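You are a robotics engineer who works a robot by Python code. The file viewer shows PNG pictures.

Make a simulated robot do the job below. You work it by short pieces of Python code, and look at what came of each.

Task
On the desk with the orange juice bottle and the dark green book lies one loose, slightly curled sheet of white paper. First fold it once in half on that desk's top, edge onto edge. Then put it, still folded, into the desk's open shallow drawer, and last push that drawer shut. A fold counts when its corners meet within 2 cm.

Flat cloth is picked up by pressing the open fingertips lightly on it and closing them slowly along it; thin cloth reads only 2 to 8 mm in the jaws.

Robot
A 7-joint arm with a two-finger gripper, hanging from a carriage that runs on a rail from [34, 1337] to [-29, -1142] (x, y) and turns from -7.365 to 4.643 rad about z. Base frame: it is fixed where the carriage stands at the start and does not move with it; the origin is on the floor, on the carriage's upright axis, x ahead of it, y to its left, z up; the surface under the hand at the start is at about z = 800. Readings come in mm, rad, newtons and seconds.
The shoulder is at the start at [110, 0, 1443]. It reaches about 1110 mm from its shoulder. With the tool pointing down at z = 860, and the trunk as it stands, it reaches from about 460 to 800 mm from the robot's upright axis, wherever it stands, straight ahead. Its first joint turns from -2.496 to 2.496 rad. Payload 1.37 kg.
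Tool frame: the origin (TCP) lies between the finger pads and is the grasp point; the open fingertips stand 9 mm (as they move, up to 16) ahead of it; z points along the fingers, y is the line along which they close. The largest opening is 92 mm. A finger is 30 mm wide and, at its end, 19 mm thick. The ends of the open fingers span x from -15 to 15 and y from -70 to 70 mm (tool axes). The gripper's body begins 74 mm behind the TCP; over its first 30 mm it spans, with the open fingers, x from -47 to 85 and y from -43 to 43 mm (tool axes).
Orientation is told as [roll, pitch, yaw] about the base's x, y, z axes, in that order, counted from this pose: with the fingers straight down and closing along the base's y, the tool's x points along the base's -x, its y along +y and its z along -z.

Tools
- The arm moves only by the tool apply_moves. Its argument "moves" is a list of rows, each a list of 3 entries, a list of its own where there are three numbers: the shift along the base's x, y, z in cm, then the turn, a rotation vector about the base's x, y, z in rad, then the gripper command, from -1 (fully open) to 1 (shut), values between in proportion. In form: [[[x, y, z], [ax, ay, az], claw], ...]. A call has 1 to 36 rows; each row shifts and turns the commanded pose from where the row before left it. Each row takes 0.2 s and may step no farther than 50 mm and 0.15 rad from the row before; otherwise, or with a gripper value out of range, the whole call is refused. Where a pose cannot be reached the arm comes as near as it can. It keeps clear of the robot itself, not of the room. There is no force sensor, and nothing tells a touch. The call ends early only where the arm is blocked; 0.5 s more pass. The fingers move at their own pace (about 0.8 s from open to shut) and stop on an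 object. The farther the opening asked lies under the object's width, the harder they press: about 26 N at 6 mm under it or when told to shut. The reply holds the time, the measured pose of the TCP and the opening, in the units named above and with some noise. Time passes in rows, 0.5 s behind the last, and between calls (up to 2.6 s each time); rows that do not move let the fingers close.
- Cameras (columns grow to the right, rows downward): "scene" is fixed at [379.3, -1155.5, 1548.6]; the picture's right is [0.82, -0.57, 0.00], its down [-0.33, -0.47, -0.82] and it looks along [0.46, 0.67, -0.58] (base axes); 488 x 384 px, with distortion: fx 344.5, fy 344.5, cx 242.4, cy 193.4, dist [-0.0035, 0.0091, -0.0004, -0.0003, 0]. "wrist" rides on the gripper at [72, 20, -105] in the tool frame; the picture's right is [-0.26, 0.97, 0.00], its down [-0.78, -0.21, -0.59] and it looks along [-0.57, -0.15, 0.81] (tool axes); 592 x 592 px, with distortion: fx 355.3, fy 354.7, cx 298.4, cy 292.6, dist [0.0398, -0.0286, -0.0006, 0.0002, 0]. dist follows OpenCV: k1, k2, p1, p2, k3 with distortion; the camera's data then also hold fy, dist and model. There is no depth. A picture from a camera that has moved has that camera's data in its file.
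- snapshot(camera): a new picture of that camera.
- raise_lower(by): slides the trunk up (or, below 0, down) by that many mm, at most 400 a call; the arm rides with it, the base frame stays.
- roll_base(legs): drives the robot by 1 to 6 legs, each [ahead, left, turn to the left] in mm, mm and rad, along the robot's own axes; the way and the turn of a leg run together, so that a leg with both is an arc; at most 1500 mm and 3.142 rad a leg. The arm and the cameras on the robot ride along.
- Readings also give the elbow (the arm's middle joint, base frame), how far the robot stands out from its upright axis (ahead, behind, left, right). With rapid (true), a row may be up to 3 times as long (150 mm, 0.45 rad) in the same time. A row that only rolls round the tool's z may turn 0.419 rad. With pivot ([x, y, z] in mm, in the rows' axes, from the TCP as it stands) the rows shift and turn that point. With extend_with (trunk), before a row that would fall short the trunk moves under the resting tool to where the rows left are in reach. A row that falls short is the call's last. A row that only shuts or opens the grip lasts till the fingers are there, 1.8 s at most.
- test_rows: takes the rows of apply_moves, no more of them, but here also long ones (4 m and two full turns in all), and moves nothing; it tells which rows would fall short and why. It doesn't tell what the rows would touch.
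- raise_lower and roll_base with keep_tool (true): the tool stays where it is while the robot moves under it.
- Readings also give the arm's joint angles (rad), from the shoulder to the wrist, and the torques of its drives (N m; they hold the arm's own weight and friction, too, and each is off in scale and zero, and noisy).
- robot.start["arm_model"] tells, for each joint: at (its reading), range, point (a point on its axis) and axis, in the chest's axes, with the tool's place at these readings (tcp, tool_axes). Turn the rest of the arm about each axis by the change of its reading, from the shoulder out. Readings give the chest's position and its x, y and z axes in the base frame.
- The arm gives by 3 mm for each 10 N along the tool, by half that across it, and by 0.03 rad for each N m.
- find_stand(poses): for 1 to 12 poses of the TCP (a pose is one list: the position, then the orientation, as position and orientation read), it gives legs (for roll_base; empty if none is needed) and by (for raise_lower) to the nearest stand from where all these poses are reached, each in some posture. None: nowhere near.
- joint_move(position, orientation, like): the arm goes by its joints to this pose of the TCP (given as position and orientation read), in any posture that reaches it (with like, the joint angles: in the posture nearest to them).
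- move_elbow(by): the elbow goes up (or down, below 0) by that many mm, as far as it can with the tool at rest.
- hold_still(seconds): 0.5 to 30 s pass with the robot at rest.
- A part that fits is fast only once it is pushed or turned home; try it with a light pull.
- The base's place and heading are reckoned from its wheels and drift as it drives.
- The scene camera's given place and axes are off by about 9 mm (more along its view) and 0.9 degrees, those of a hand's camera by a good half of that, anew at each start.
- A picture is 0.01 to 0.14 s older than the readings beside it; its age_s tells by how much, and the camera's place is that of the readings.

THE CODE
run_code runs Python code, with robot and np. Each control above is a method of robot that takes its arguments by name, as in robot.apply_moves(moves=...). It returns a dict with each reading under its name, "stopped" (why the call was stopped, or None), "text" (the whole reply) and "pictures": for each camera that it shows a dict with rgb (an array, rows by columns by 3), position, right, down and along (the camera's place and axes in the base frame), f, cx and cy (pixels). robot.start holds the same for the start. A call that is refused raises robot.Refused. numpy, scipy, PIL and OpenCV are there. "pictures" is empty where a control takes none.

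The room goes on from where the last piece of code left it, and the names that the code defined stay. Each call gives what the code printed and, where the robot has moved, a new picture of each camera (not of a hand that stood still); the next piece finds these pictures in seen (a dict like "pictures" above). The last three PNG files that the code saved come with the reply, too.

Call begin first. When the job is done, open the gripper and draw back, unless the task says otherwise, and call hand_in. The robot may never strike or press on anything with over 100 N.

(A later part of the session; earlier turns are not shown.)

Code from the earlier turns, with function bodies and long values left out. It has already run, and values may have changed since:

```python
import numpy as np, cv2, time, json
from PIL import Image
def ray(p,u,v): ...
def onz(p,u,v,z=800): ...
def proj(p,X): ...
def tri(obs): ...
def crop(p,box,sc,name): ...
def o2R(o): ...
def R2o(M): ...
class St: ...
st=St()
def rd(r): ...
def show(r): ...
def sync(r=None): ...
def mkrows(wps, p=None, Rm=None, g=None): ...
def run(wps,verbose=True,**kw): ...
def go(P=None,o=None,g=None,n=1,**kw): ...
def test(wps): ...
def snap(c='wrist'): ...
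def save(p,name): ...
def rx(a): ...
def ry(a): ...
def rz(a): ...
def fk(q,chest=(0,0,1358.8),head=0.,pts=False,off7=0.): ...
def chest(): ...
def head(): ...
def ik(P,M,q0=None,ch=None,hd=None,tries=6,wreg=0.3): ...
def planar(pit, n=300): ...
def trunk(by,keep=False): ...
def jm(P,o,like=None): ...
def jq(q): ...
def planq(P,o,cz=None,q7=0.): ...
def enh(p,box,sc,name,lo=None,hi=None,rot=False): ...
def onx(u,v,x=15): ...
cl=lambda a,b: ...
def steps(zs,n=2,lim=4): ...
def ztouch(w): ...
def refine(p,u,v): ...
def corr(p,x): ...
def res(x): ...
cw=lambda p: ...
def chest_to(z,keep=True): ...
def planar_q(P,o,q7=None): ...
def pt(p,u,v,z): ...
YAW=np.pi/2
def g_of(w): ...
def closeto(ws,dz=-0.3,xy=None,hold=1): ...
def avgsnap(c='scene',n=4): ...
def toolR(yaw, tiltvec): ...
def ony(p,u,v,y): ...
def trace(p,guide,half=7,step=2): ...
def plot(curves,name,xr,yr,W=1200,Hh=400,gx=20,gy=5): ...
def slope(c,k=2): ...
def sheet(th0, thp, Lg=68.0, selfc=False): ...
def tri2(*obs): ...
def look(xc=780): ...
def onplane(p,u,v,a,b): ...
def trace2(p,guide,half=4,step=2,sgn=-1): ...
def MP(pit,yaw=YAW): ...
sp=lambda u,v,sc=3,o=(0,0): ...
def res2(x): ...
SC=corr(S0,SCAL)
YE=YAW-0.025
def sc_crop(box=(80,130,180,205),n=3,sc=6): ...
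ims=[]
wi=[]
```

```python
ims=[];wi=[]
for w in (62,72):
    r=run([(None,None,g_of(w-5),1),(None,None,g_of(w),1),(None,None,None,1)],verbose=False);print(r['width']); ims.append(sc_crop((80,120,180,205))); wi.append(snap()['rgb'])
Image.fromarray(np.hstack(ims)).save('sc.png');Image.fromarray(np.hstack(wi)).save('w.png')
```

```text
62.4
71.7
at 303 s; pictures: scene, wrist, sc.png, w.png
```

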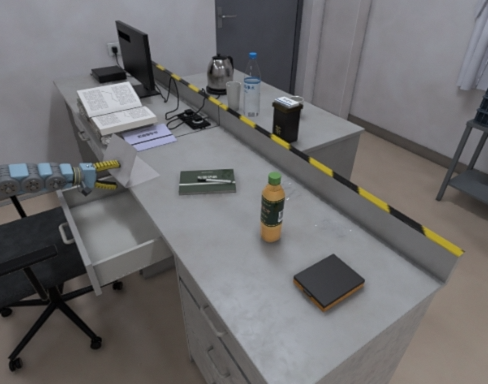

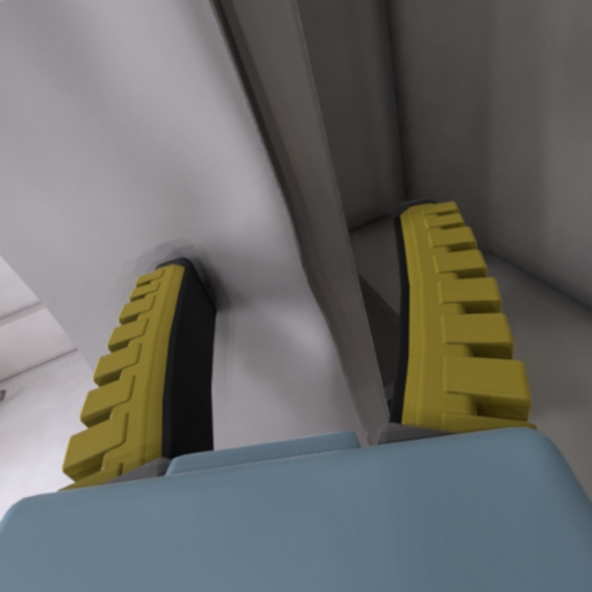

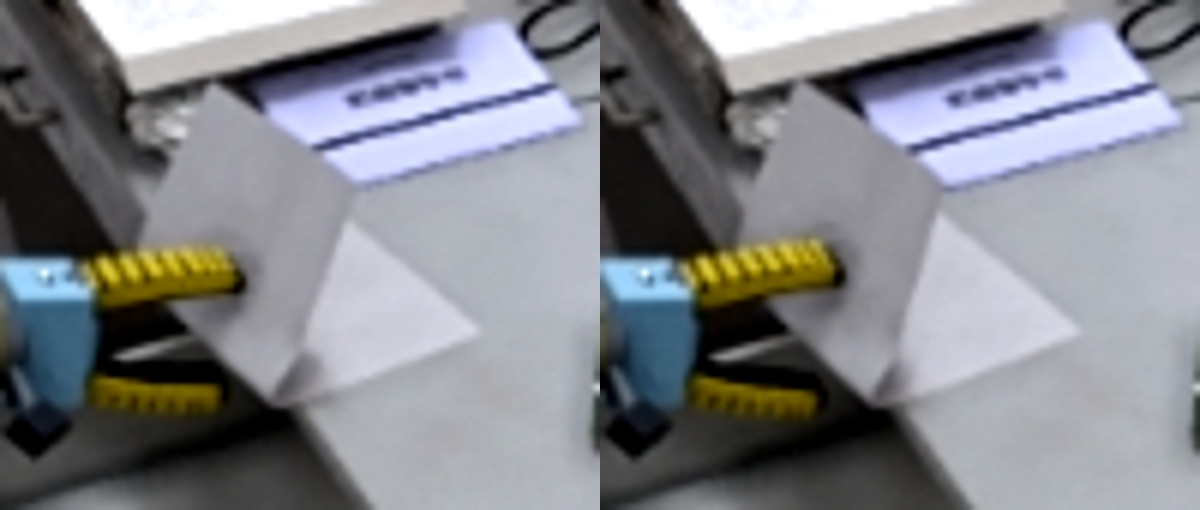

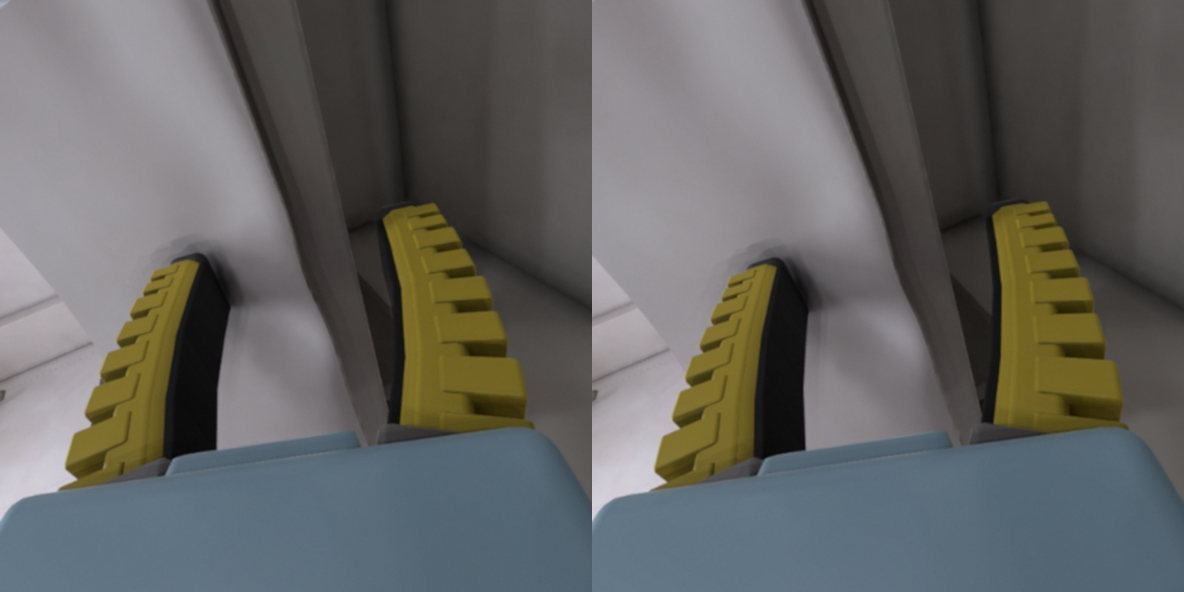

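```python
ims=[];wi=[]
for x in (631,626,621,616):
    r=go([x,72,808],n=3,verbose=False);print(r['position']); ims.append(sc_crop((80,120,180,205))); wi.append(snap()['rgb'])
Image.fromarray(np.vstack([np.hstack(ims[:2]),np.hstack(ims[2:])])).save('sc.png');Image.fromarray(np.vstack([np.hstack(wi[:2]),np.hstack(wi[2:])])).save('w.png')
```

```text
[631.2, 72.5, 807.3]
[624.5, 71.0, 806.8]
[620.9, 72.1, 808.0]
[614.6, 71.2, 807.6]
at 308 s; pictures: scene, wrist, sc.png, w.png
```

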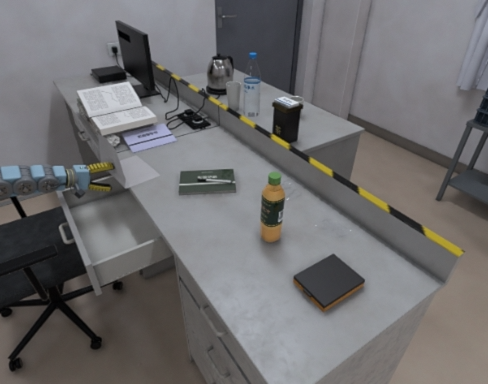

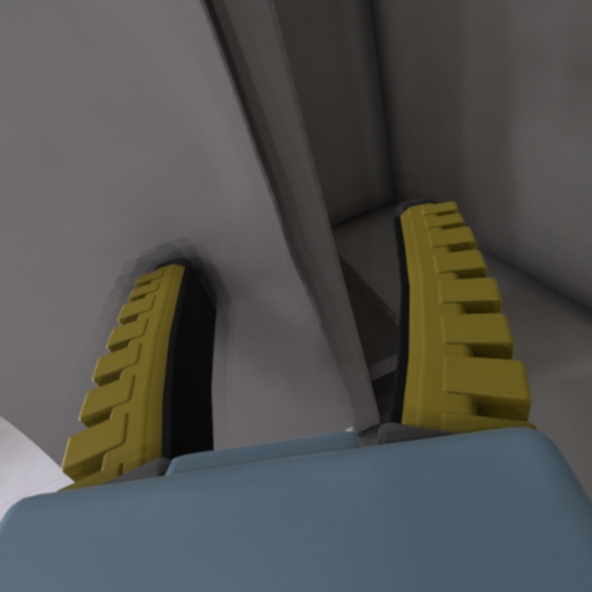

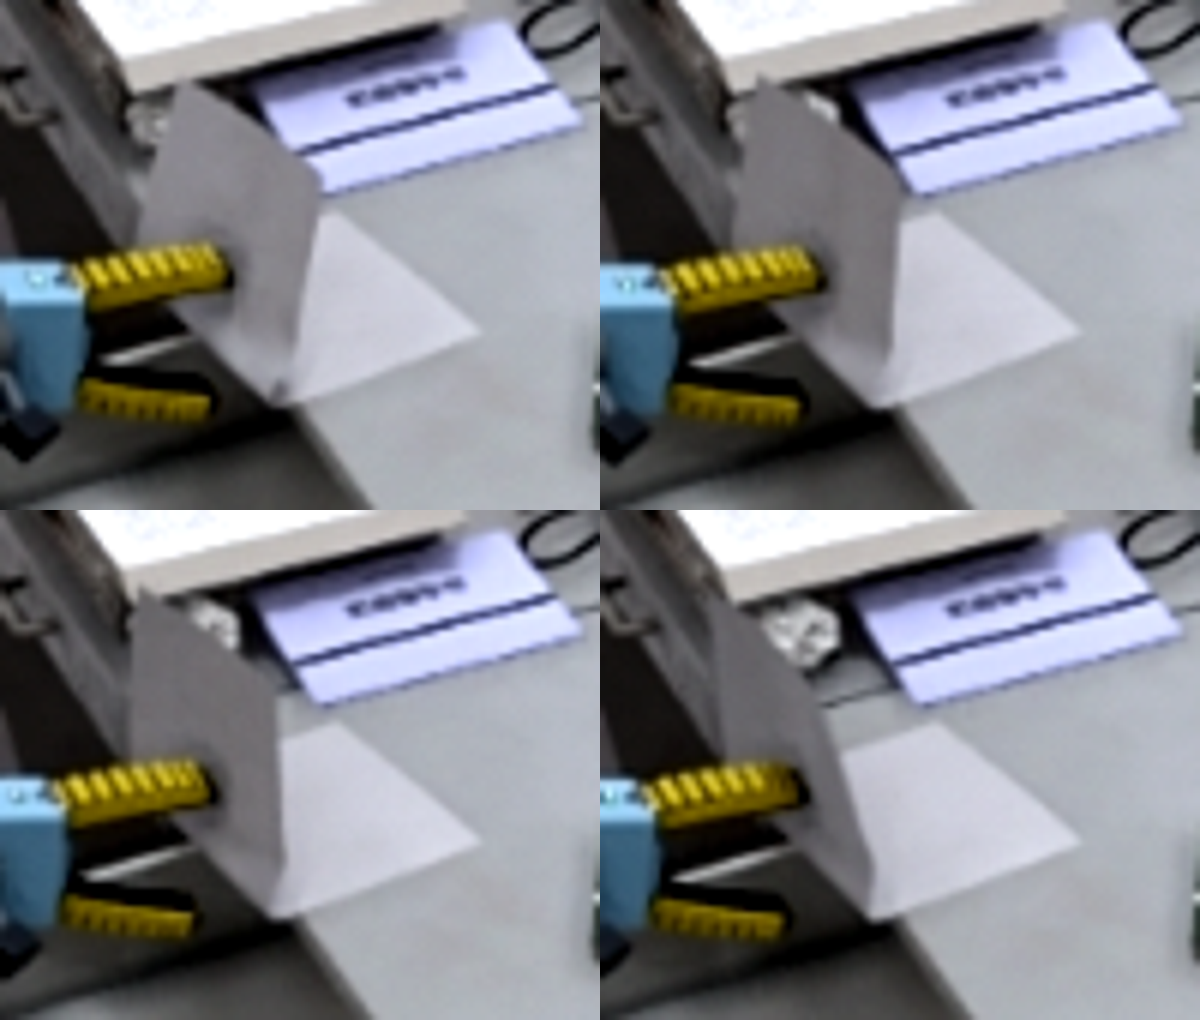

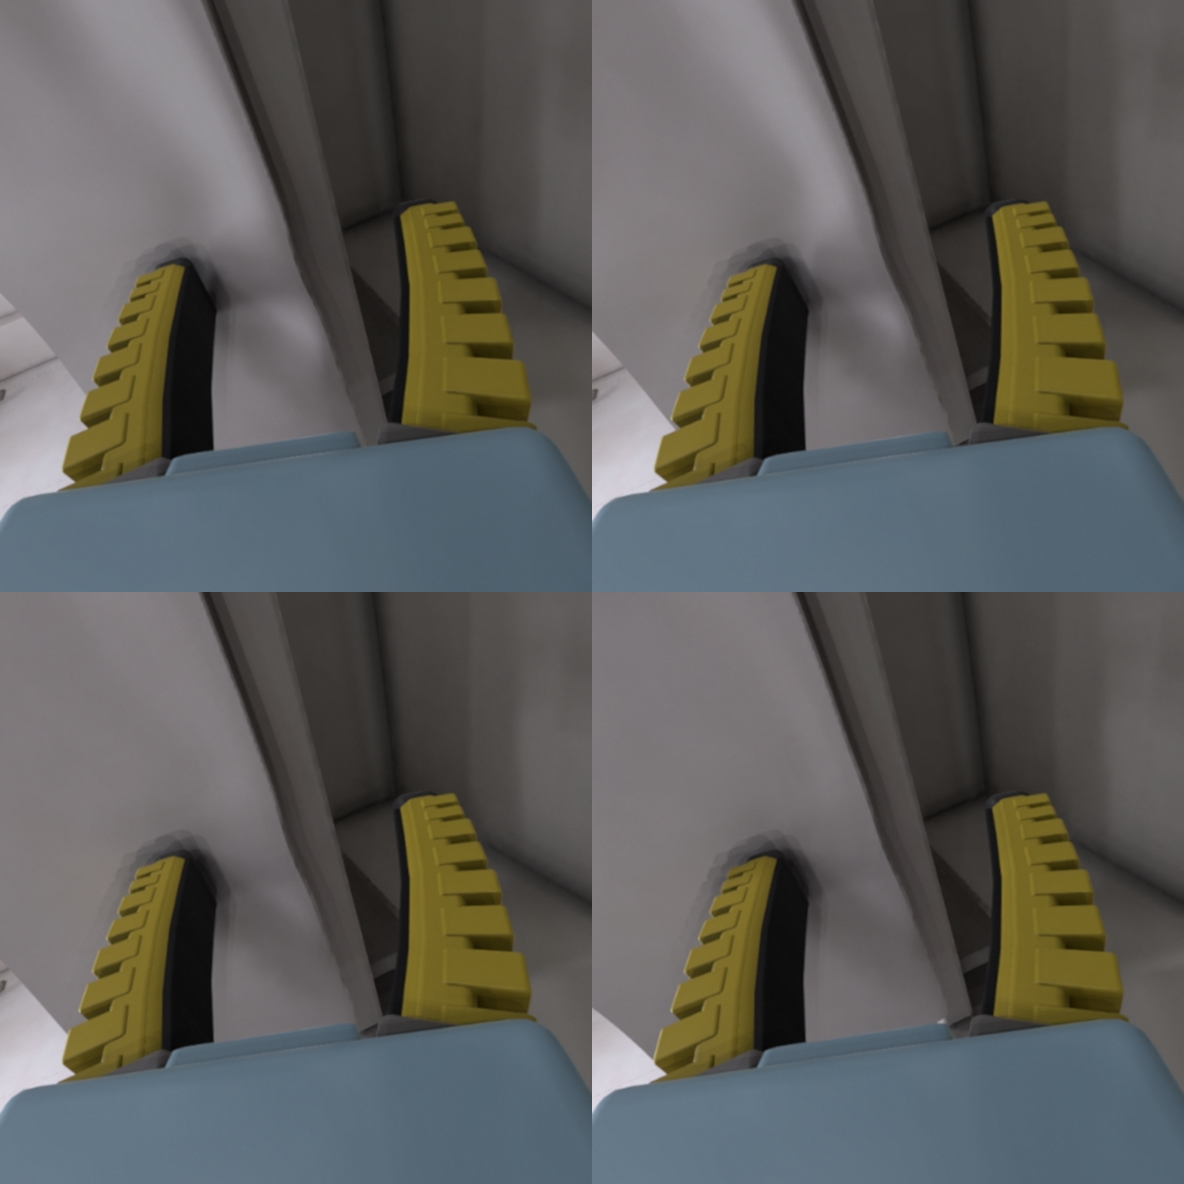

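```python
def tipA(w): # front finger's contact corner in tool axes (front finger = tool -y)
    return np.array([0,-(np.interp(w,[0,10,24,47,69,92],[11,15.5,23,35,47,57])),ztouch(w)-800])
def tcpA(Apos,M,w): return np.array(Apos,float)-M@tipA(w)
M1=MP(-1.25,YE); print('A now',st.p+M1@tipA(72),M1[:,1])
A0=np.array([648,72,842.])
wp=[]
for w,pit in [(60,-1.25),(48,-1.22),(36,-1.19),(24,-1.16),(12,-1.13),(7,-1.1)]:
    M=MP(pit,YE); wp.append((tcpA(A0,M,w),M,g_of(w),1)); wp.append((None,None,None,1))
print([a[0].round(0) for a in wp[::2]])
run(wp)
ims=[sc_crop((80,120,180,205))]
M=MP(-1.0,YE)
run([(tcpA([690,72,840],M,7),M,None,8)]); ims.append(sc_crop((80,120,180,205)))
Image.fromarray(np.hstack(ims)).save('sc.png')
```

```text
A now [644.93   70.793 849.273] [-0.315  0.025 -0.949]
[array([620.,  73., 807.]), array([620.,  73., 814.]), array([622.,  73., 821.]), array([625.,  73., 827.]), array([628.,  72., 833.]), array([629.,  72., 836.])]
t 310.5 pos [626.6, 71.9, 835.4] ori [-1.102, -0.024, 1.561] w 7.7 stop None
  q [0.019, -0.077, -0.258, 0.469, -0.199, -0.176, -1.883] tau [-0.54, 11.56, -5.79, 8.29, 0.08, 1.44, -0.24] elbow [178.6, 105.9, 956.7] trunk [-327.0, 254.0]
t 312.7 pos [668.8, 70.9, 834.5] ori [-0.999, -0.022, 1.553] w 7.7 stop None
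  q [0.075, -0.031, -0.286, 0.449, -0.318, -0.23, -1.852] tau [-0.89, 15.3, -7.04, 8.07, 0.25, 1.29, -0.28] elbow [230.4, 108.9, 970.4] trunk [-327.0, 254.0]
at 313 s; pictures: scene, wrist, sc.png
```

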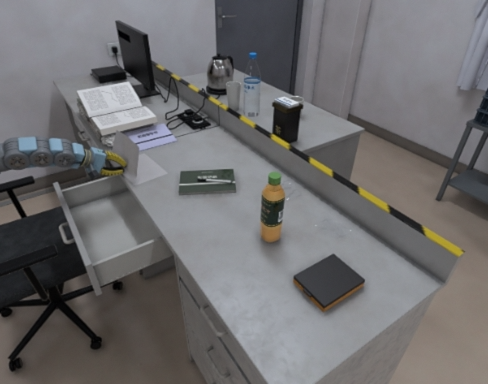

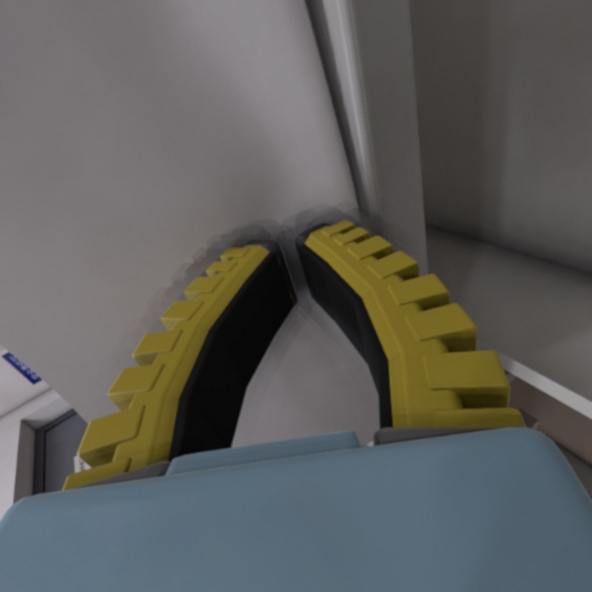

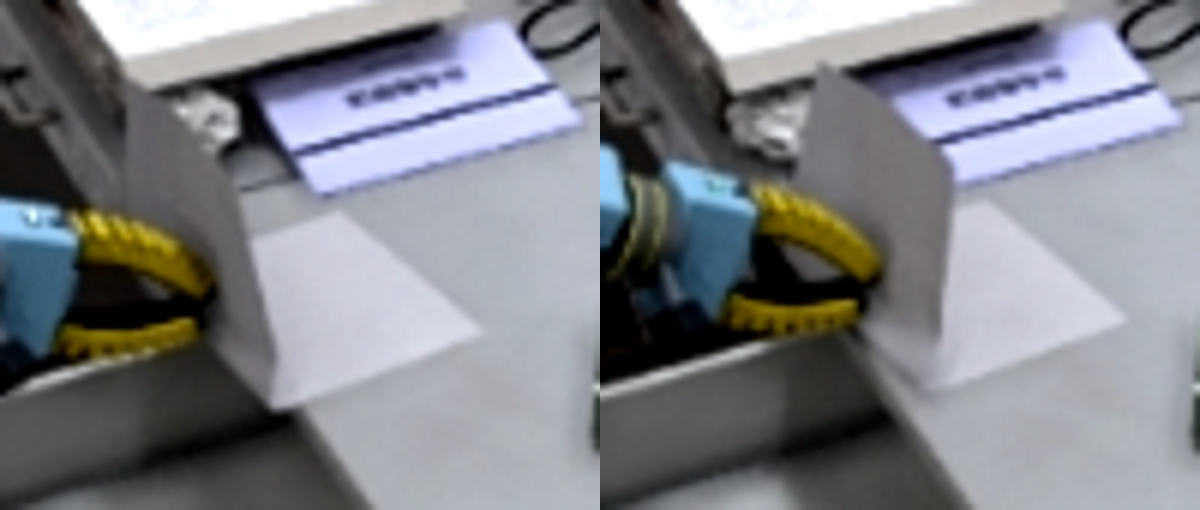

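```python
M=MP(-0.85,YE)
run([(tcpA([728,80,840],M,7),M,None,8)])
Sn=avgsnap('scene',6); enh(Sn,(100,120,190,200),12,'sc.png',60,185)
V=avgsnap('wrist',1); enh(V,(0,0,592,470),2,'w0.png',50,170)
```

```text
t 315.1 pos [706.5, 79.4, 838.9] ori [-0.852, -0.019, 1.553] w 7.7 stop None
  q [0.122, 0.023, -0.328, 0.424, -0.473, -0.3, -1.794] tau [-0.47, 17.85, -8.17, 8.14, 0.23, 1.17, -0.14] elbow [293.3, 119.7, 993.1] trunk [-327.0, 254.0]
at 315 s; pictures: scene, wrist, sc.png, w0.png
```

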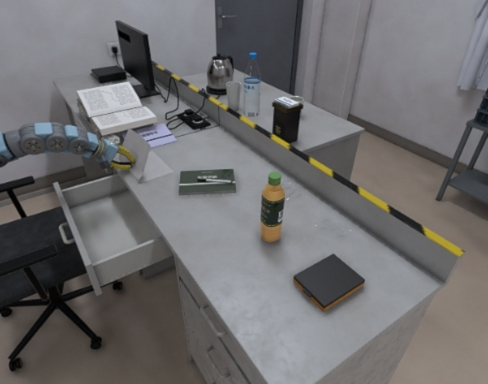

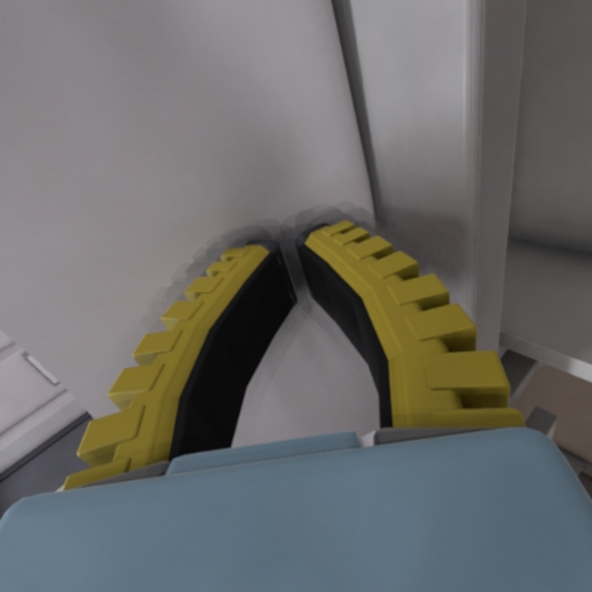

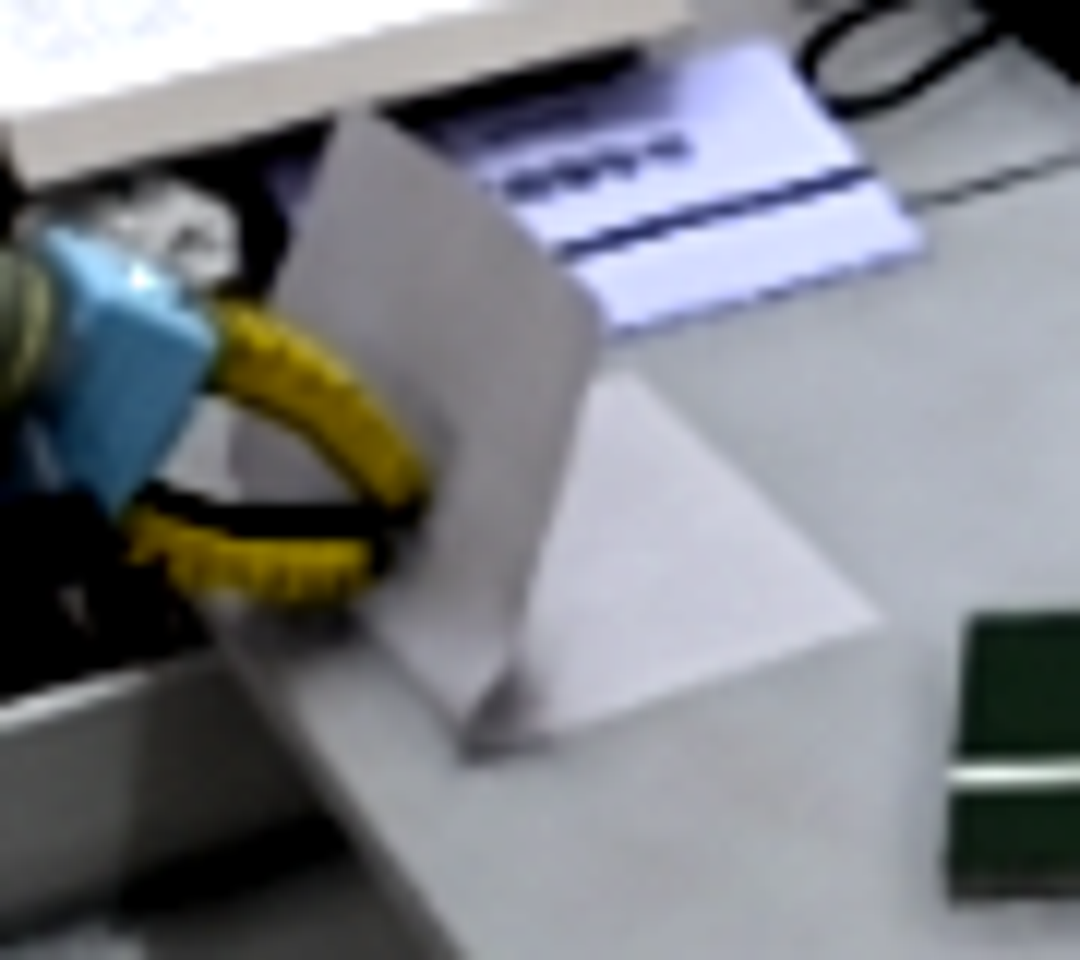

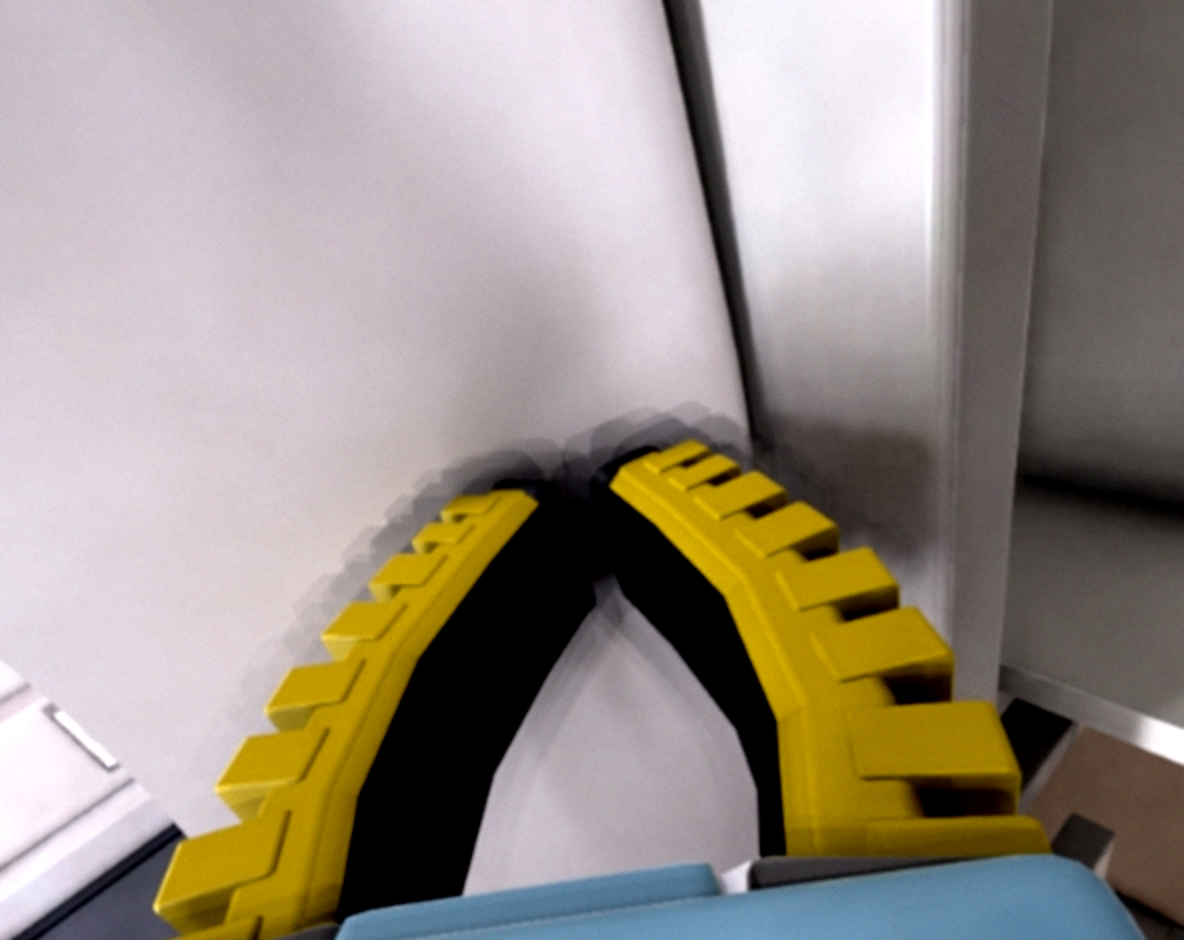

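```python
for n,uv,z in [('bot -y',(885,620),801),('bot +y',(620,368),801),('fold -y',(460,748),806),('fold -y',(460,748),810)]:
    print(n,onz(SC,*sp(*uv,12,(100,120)),z).round(1))
Vc=cw(V)
for z in (803,806,809): print(z,[onz(Vc,u/2,v/2,z).round(1) for u,v in [(662,0),(710,220),(748,420)]])
```

```text
bot -y [841.1 -30.4 801. ]
bot +y [838.2 184.8 801. ]
fold -y [692.2 -32.3 806. ]
fold -y [690.5 -38.4 810. ]
803 [array([698.6,   3.5, 803. ]), array([697.1,  30.8, 803. ]), array([696.5,  64.4, 803. ])]
806 [array([695.7,   3.6, 806. ]), array([694.2,  30. , 806. ]), array([693.7,  62.5, 806. ])]
809 [array([692.8,   3.8, 809. ]), array([691.4,  29.3, 809. ]), array([690.9,  60.6, 809. ])]
at 315 s; pictures: none, as the robot has not moved
```

```python
YF=YAW+0.012
def arc(xf,y,r,phis,w,zf=805,yaw=None,lead=0.15):
    wp=[]
    for ph in phis:
        M=MP(min(0,-ph+lead),YF if yaw is None else yaw)
        wp.append((tcpA([xf+r*np.cos(ph),y,zf+r*np.sin(ph)],M,w),M,g_of(w),2))
    return wp
run(arc(693,80,49,[0.76],13)+arc(693,80,49,[0.7,0.6,0.5,0.4,0.3,0.2,0.1,0.03],19))
V=avgsnap('wrist',1); enh(V,(0,0,592,470),2,'w0.png',50,180)
enh(avgsnap('scene',4),(100,120,190,200),12,'sc.png',60,185)
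```

```text
t 319.2 pos [720.1, 79.9, 820.7] ori [-0.006, -0.003, 1.583] w 20.0 stop None
  q [0.291, 0.264, -0.302, 0.208, -0.412, -0.565, -1.478] tau [-0.73, 24.59, -9.29, 5.14, -0.12, -0.16, -0.27] elbow [495.0, 58.1, 1100.4] trunk [-327.0, 254.0]
at 320 s; pictures: scene, wrist, w0.png, sc.png
```

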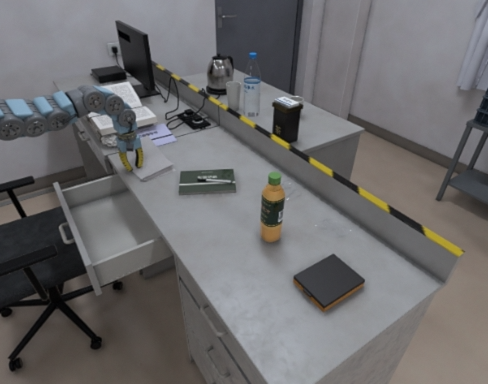

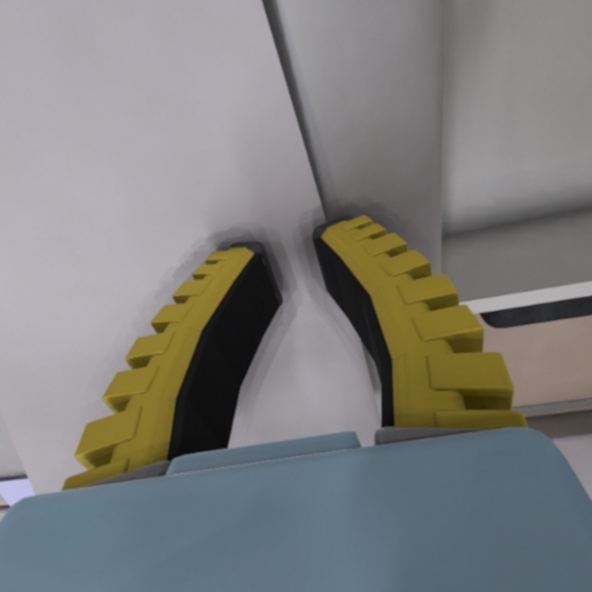

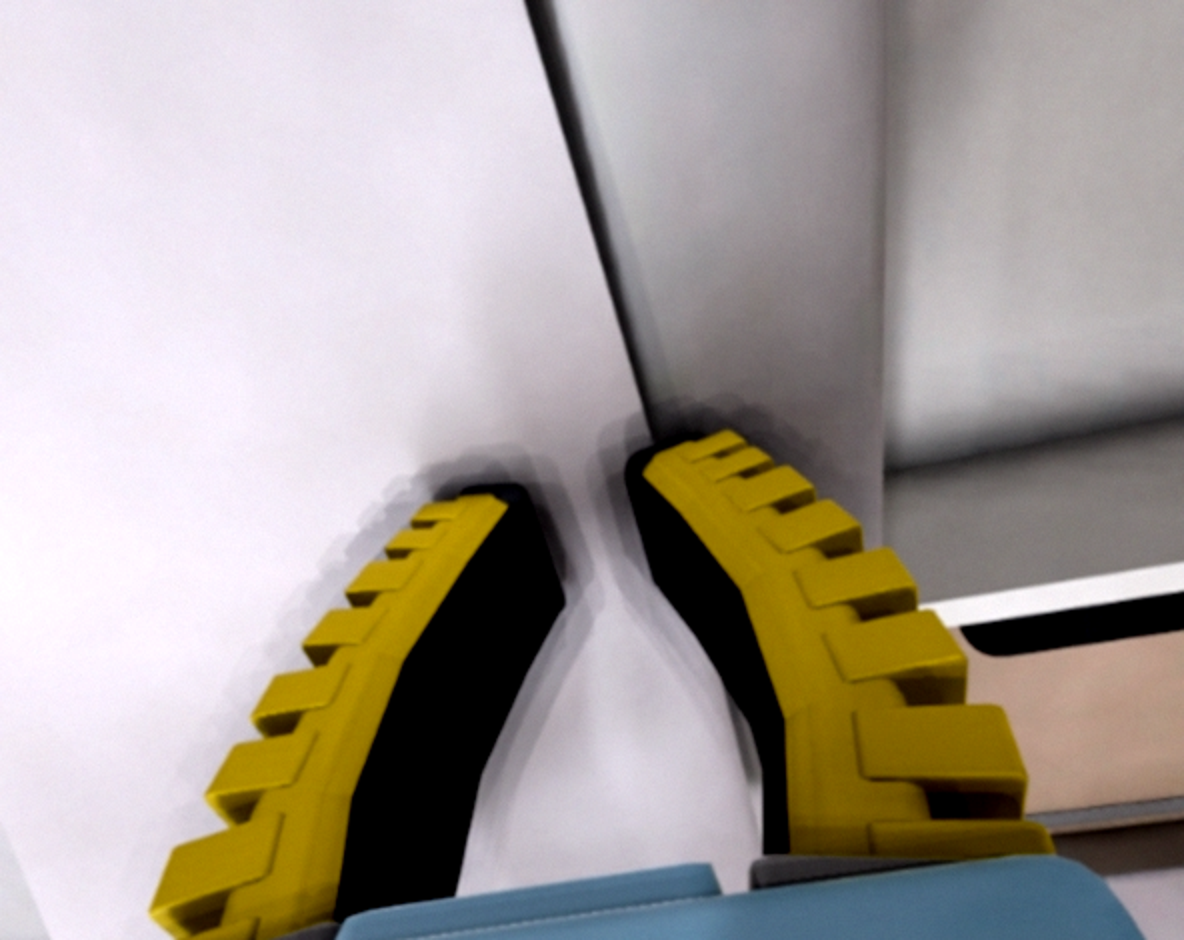

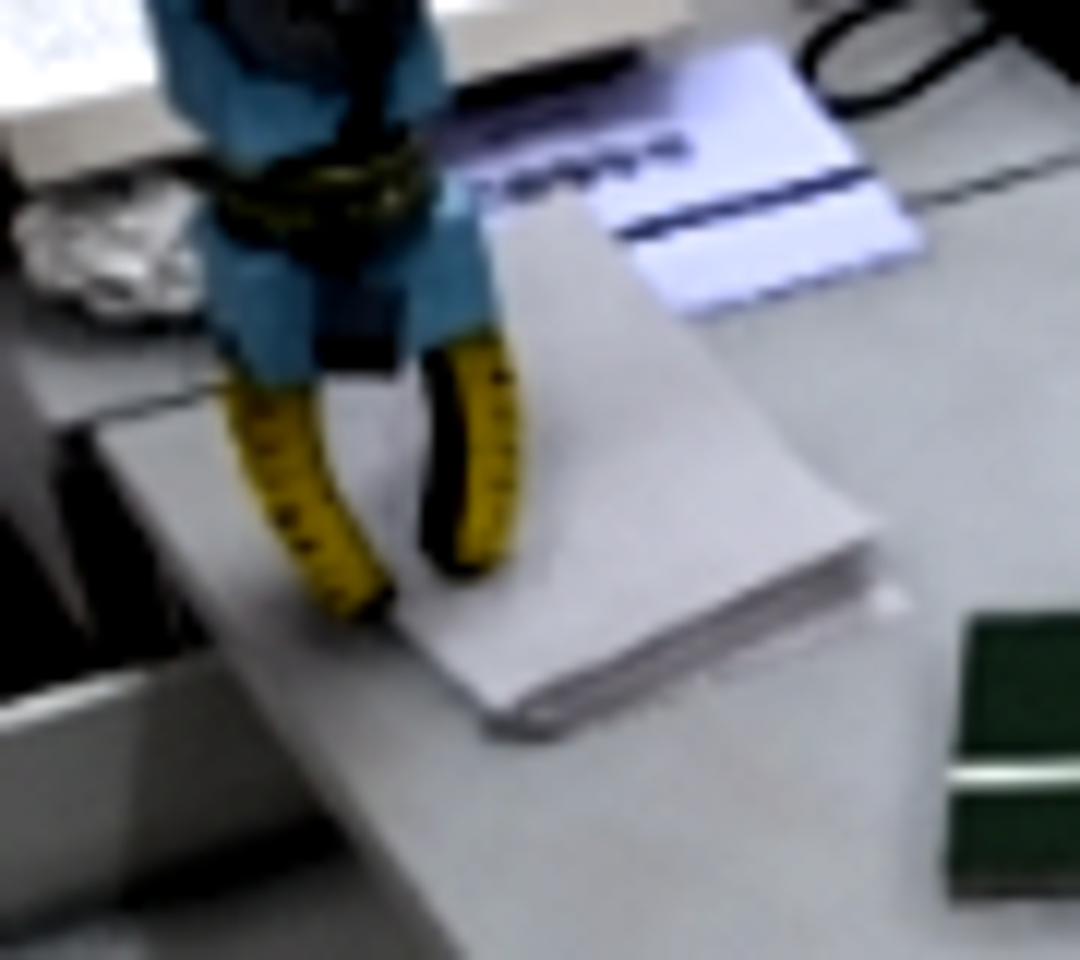

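```python
Vc=cw(V)
for z in (803,808): print(z,[onz(Vc,u/2,v/2,z).round(1) for u,v in [(525,0),(590,230),(652,435),(740,750)]])
Apos=st.p+st.R@tipA(19);print(Apos)
Mt=MP(0.2,YF);M0_=MP(0,YF)
run([(tcpA(Apos,Mt,19),Mt,None,3),(tcpA(Apos,Mt,14),Mt,g_of(14),1),(None,None,None,1),(tcpA(Apos,Mt,8),Mt,g_of(8),1),(None,None,None,1),(tcpA(Apos,M0_,8),M0_,None,3)])
steps([817,814,811],lim=7)
V=avgsnap('wrist',1); enh(V,(0,0,592,470),2,'w0.png',50,180)
enh(avgsnap('scene',4),(100,120,190,200),12,'sc.png',60,185)
```

```text
803 [array([709.3,  -0.4, 803. ]), array([707.9,  28.4, 803. ]), array([705.4,  64.3, 803. ]), array([701.1, 155. , 803. ])]
808 [array([709.,  -0., 808.]), array([707.6,  27.6, 808. ]), array([705.2,  62. , 808. ]), array([701.1, 149.1, 808. ])]
[741.978  80.    806.47 ]
!! time: 321.9
position: [725.4, 79.4, 824.4]
orientation: [0.199, -0.007, 1.584]
width: 9.0
joint angles: [-0.129, 0.4, 0.009, 0.044, 0.033, -0.524, -1.475]
joint torques: [-0.88, 33.33, -1.18, -4.04, 0.02, 0.87, -0.13]
elbow: [570.1, 54.7, 1168.6]
out of reach, approached as far as the arm can: row 6 (row 6: the arm can't take that pose from this posture; short by 5.0 mm and 0.0 rad)
joints allow a turn about the tool's z of: [4.363, -1.396]
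trunk travel left (down, up): [-327.0, 254.0]
robot x, y, heading: [4.7, -3.5, -0.001]
stands out: [823.0, 140.0, 127.0, 120.0]
chest position: [0.9, 0.7, 1408.9]
chest axes: [[1.0, 0.0, 0.0002], [0.0, 1.0, 0.0], [-0.0002, 0.0, 1.0]]
817 [-2.7 -1.5  1.1] [0.199, -0.007, 1.584] 9.0 [-0.73, 27.97, -1.29, 4.54, 0.02, -0.28, -0.16] 1409.4
!! time: 323.9
position: [722.7, 77.9, 818.2]
orientation: [0.199, -0.007, 1.584]
width: 9.0
joint angles: [-0.138, 0.396, 0.014, 0.044, 0.037, -0.52, -1.477]
joint torques: [-0.53, 28.73, -1.32, 5.55, 0.01, -0.19, -0.16]
elbow: [567.4, 54.3, 1162.3]
out of reach, approached as far as the arm can: row 1 (row 1: the arm can't take that pose from this posture; short by 3.0 mm and 0.0 rad)
joints allow a turn about the tool's z of: [4.363, -1.571]
trunk travel left (down, up): [-327.0, 254.0]
robot x, y, heading: [4.7, -3.5, -0.001]
stands out: [820.0, 140.0, 127.0, 120.0]
chest position: [0.8, 0.7, 1409.4]
chest axes: [[1.0, 0.0, 0.0], [0.0, 1.0, 0.0], [0.0, 0.0, 1.0]]
814 [-2.7 -1.5  4.2] [0.199, -0.007, 1.584] 9.0 [-0.53, 28.73, -1.32, 5.55, 0.01, -0.19, -0.16] 1409.4
811 [0.5 0.2 5.3] [0.193, -0.005, 1.583] 8.6 [0.04, 1.42, -0.15, -3.32, -0.23, -0.52, -0.14] 1408.4
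at 326 s; pictures: scene, wrist, w0.png, sc.png
```

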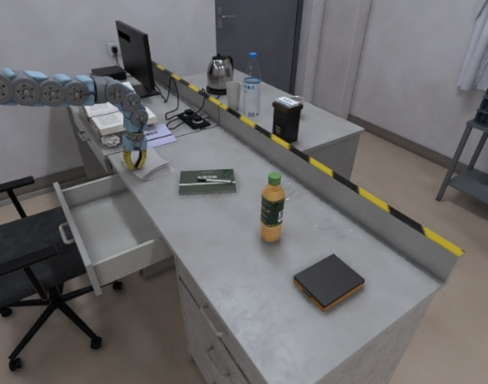

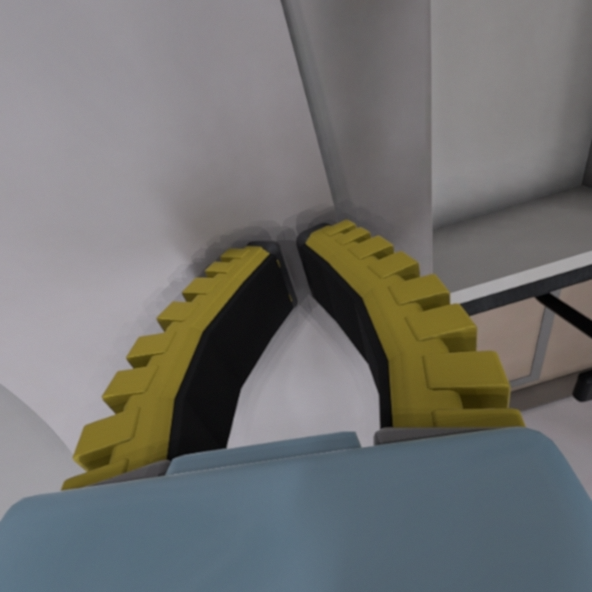

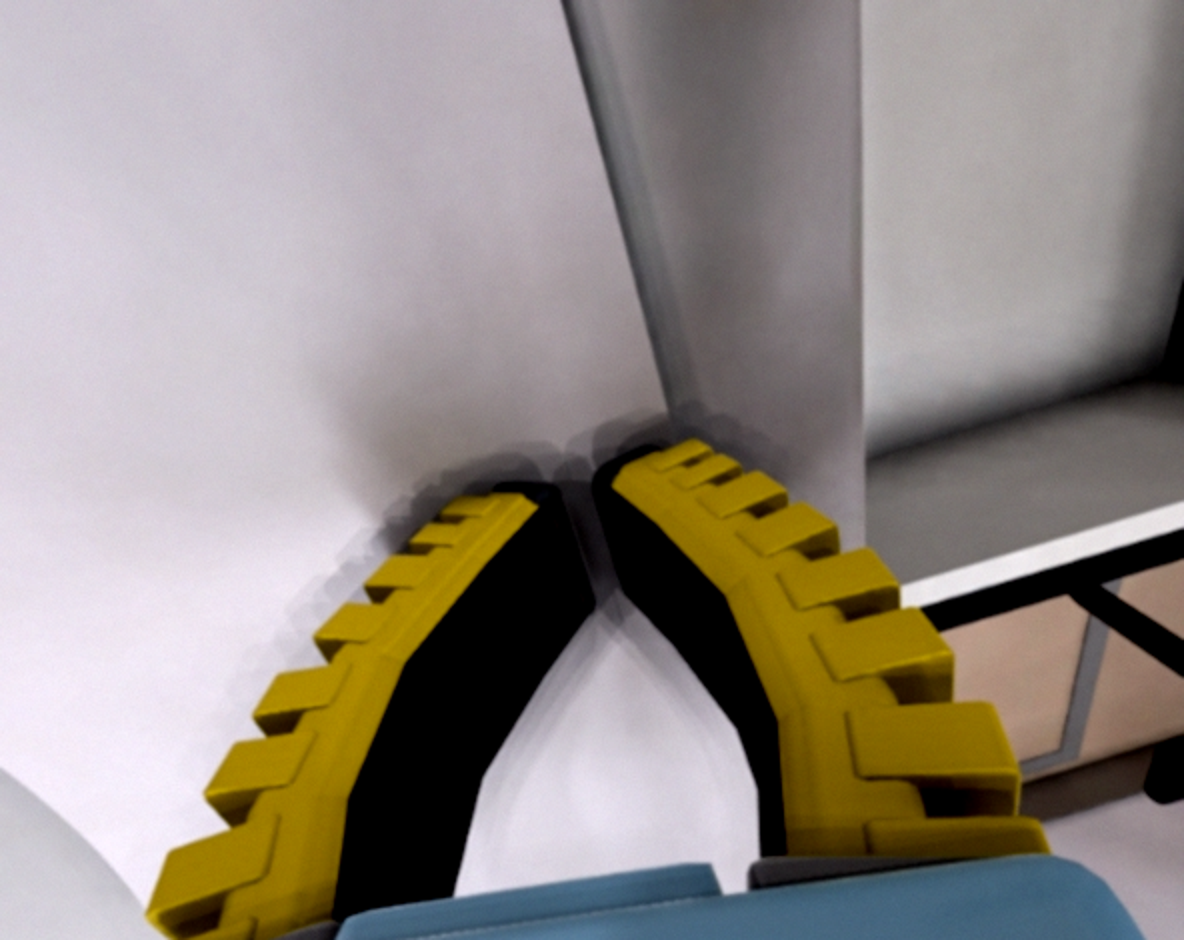

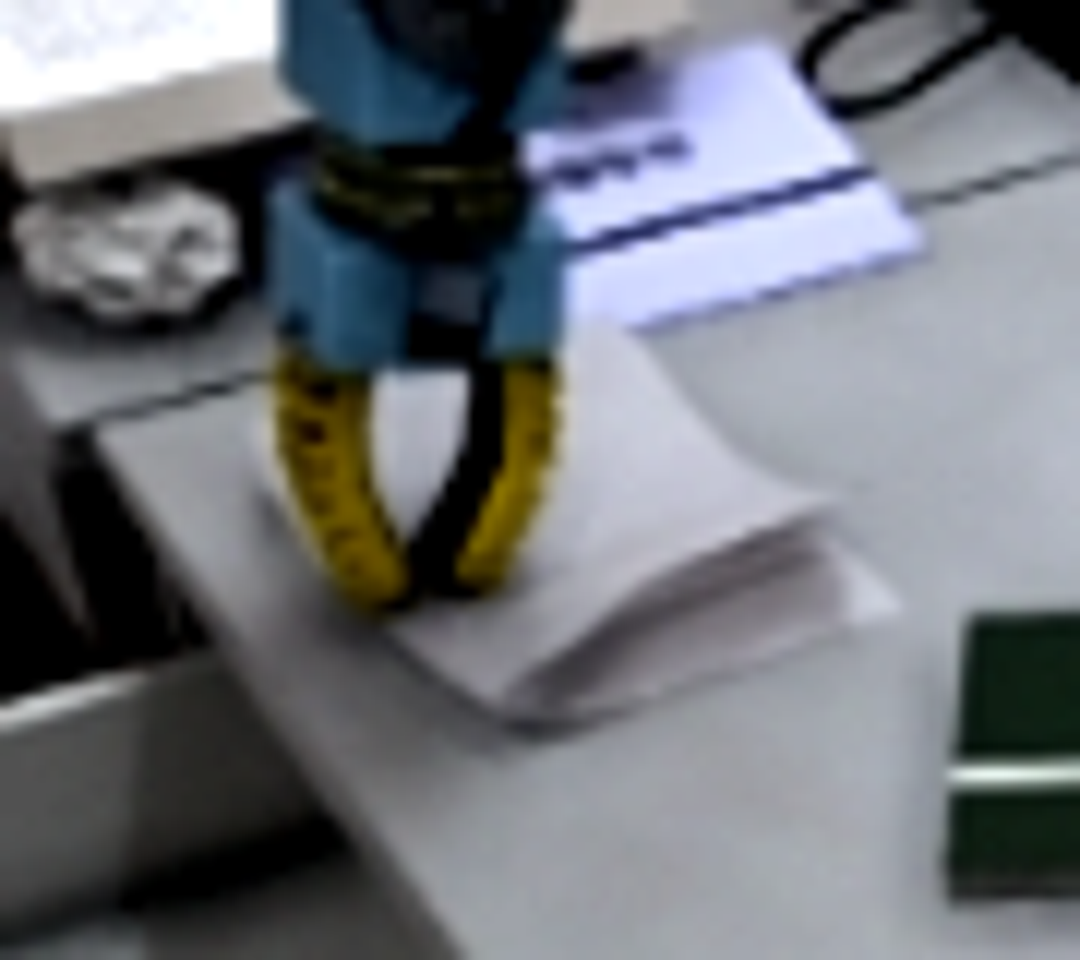

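```python
sync(); print(st.p,st.last['position'])
# commanded pose was 5 mm lower than measured
st.p=np.array([722.7,77.9,811.]); st.R=o2R([0.199,-0.007,1.584])
go([721,78,815],MP(0,YF),n=5)
steps([812,810],lim=7)
V=avgsnap('wrist',1); enh(V,(0,0,592,470),2,'w0.png',50,180)
enh(avgsnap('scene',4),(100,120,190,200),12,'sc.png',60,185)
```

```text
[723.2  78.1 816.3] [723.2, 78.1, 816.3]
t 327.1 pos [721.0, 77.9, 815.2] ori [-0.001, 0.005, 1.579] w 9.1 stop None
  q [-0.216, 0.262, 0.066, 0.246, 0.091, -0.59, -1.438] tau [0.94, 28.25, -0.12, 6.15, -0.04, -0.09, -0.13] elbow [494.5, 46.1, 1084.4] trunk [-327.0, 254.0]
812 [-0.9  0.6  1.7] [-0.001, 0.003, 1.579] 9.6 [0.35, 20.12, -0.46, 3.31, 0.03, 0.21, -0.19] 1411.2
810 [-1.   0.9  3.7] [-0.003, 0.003, 1.579] 5.4 [-0.1, 15.48, -1.81, -1.16, 0.07, 0.29, -0.24] 1411.1
at 330 s; pictures: scene, wrist, w0.png, sc.png
```

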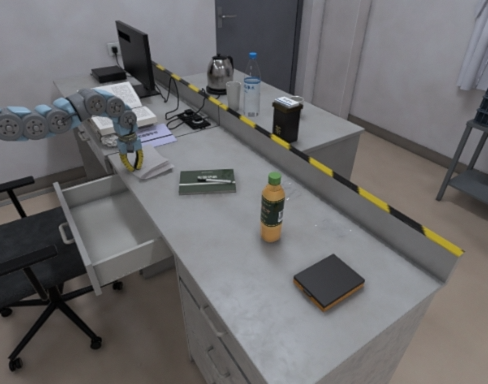

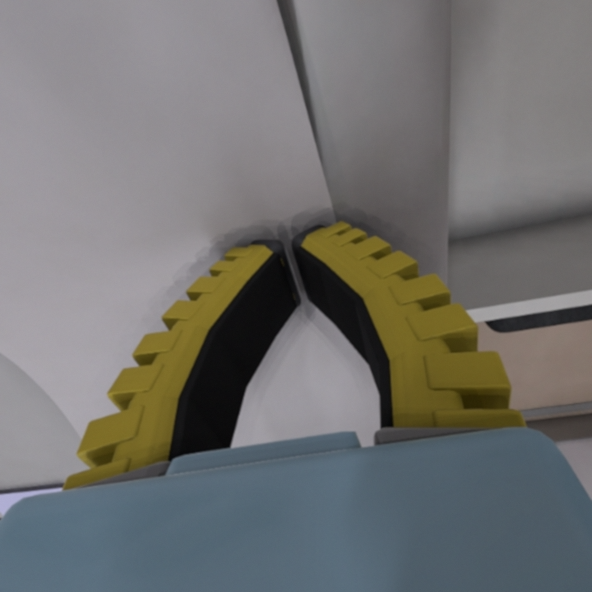

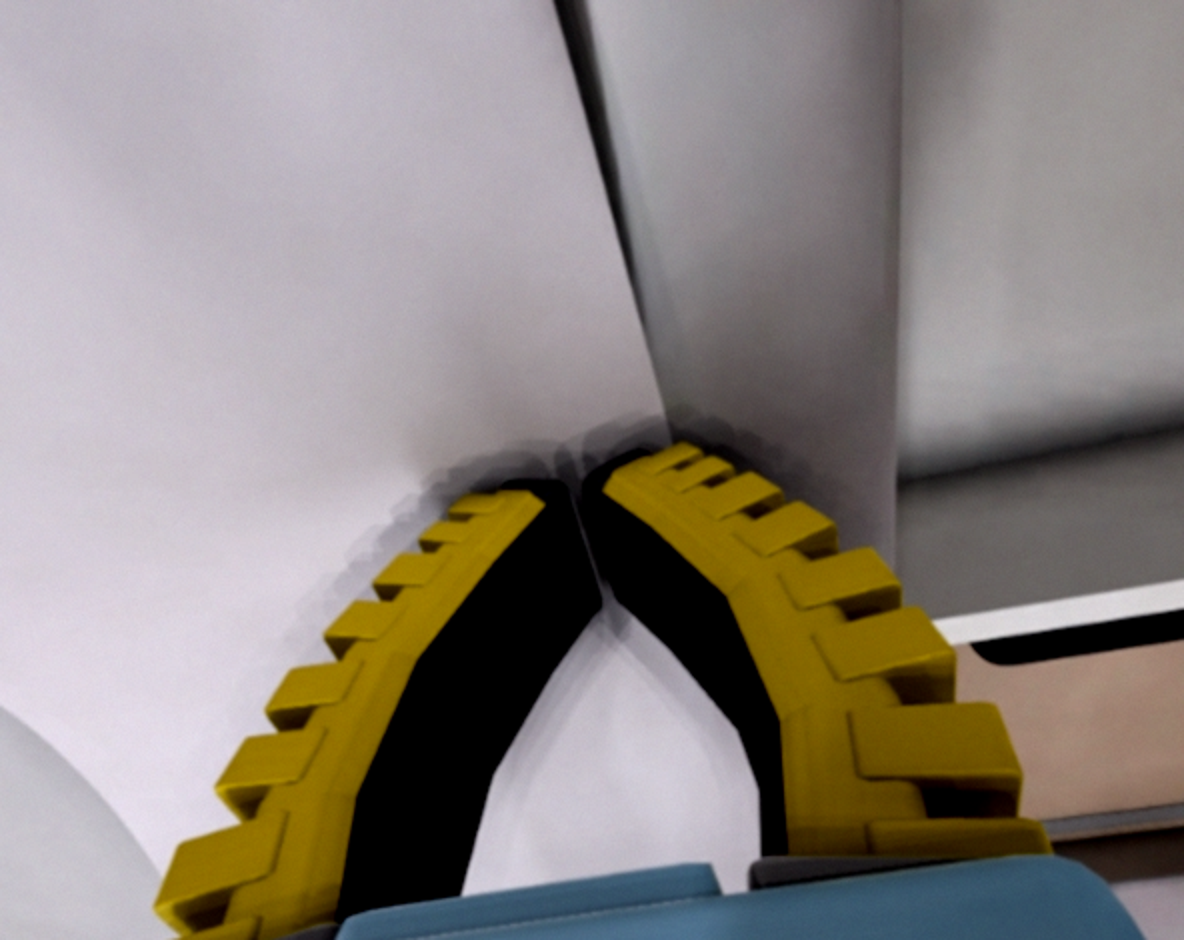

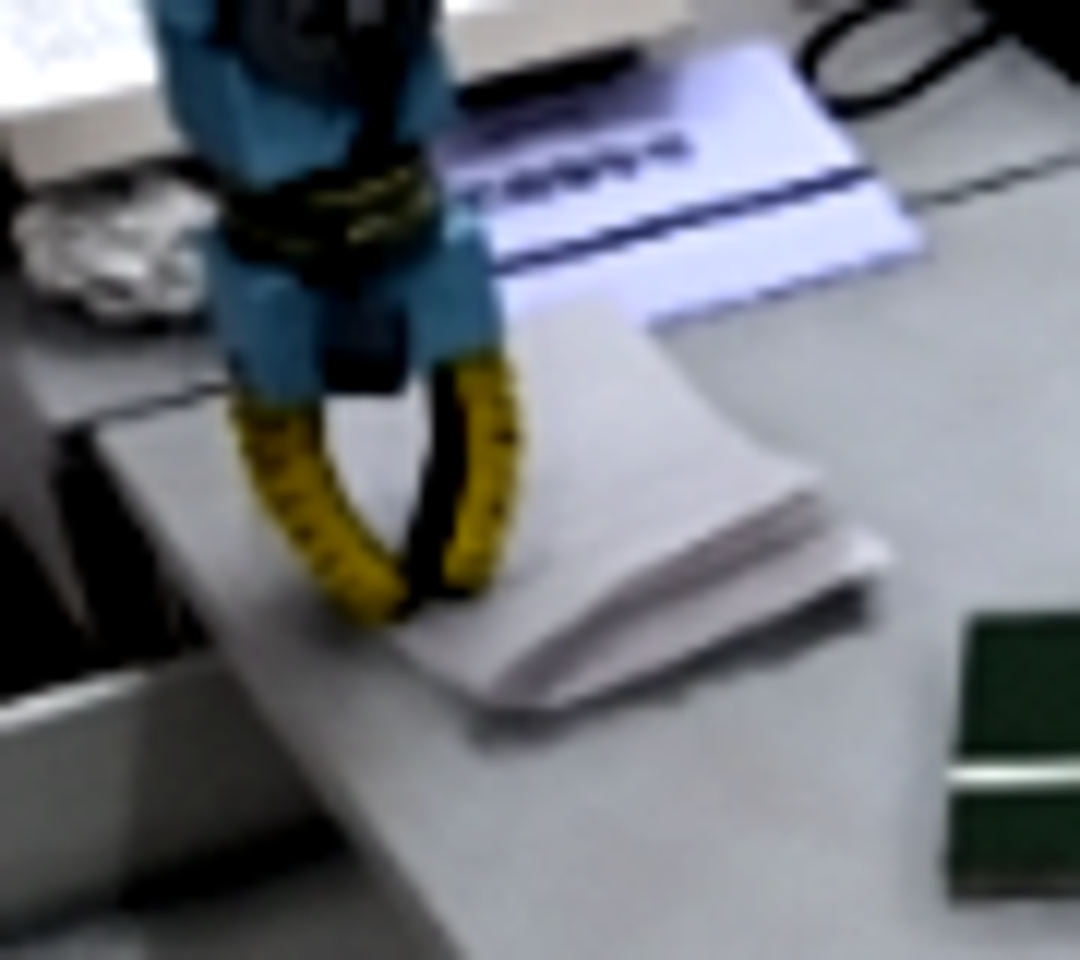

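```python
go([721,78,820],n=4)
ims=[sc_crop((100,120,190,200))]
for ph in (0.35,0.7,1.0):
    run(arc(703,78,33,[ph-0.17,ph],8,zf=804),verbose=False); ims.append(sc_crop((100,120,190,200)))
show(st.last)
Image.fromarray(np.vstack([np.hstack(ims[:2]),np.hstack(ims[2:])])).save('sc.png')
```

```text
t 331.0 pos [719.4, 79.3, 821.1] ori [-0.001, 0.003, 1.579] w 5.2 stop None
  q [-0.218, 0.26, 0.065, 0.251, 0.091, -0.597, -1.435] tau [-0.73, 26.17, -0.14, 6.31, -0.1, -0.06, -0.22] elbow [493.2, 48.9, 1086.5] trunk [-327.0, 254.0]
t 336.6 pos [699.1, 78.9, 830.7] ori [-0.849, 0.015, 1.572] w 9.7 stop None
  q [-0.344, 0.026, 0.136, 0.443, -0.068, -0.354, -1.131] tau [0.04, 17.51, 2.41, 8.1, -0.58, 0.92, -0.27] elbow [294.6, 6.0, 969.1] trunk [-327.0, 254.0]
at 337 s; pictures: scene, wrist, sc.png
```

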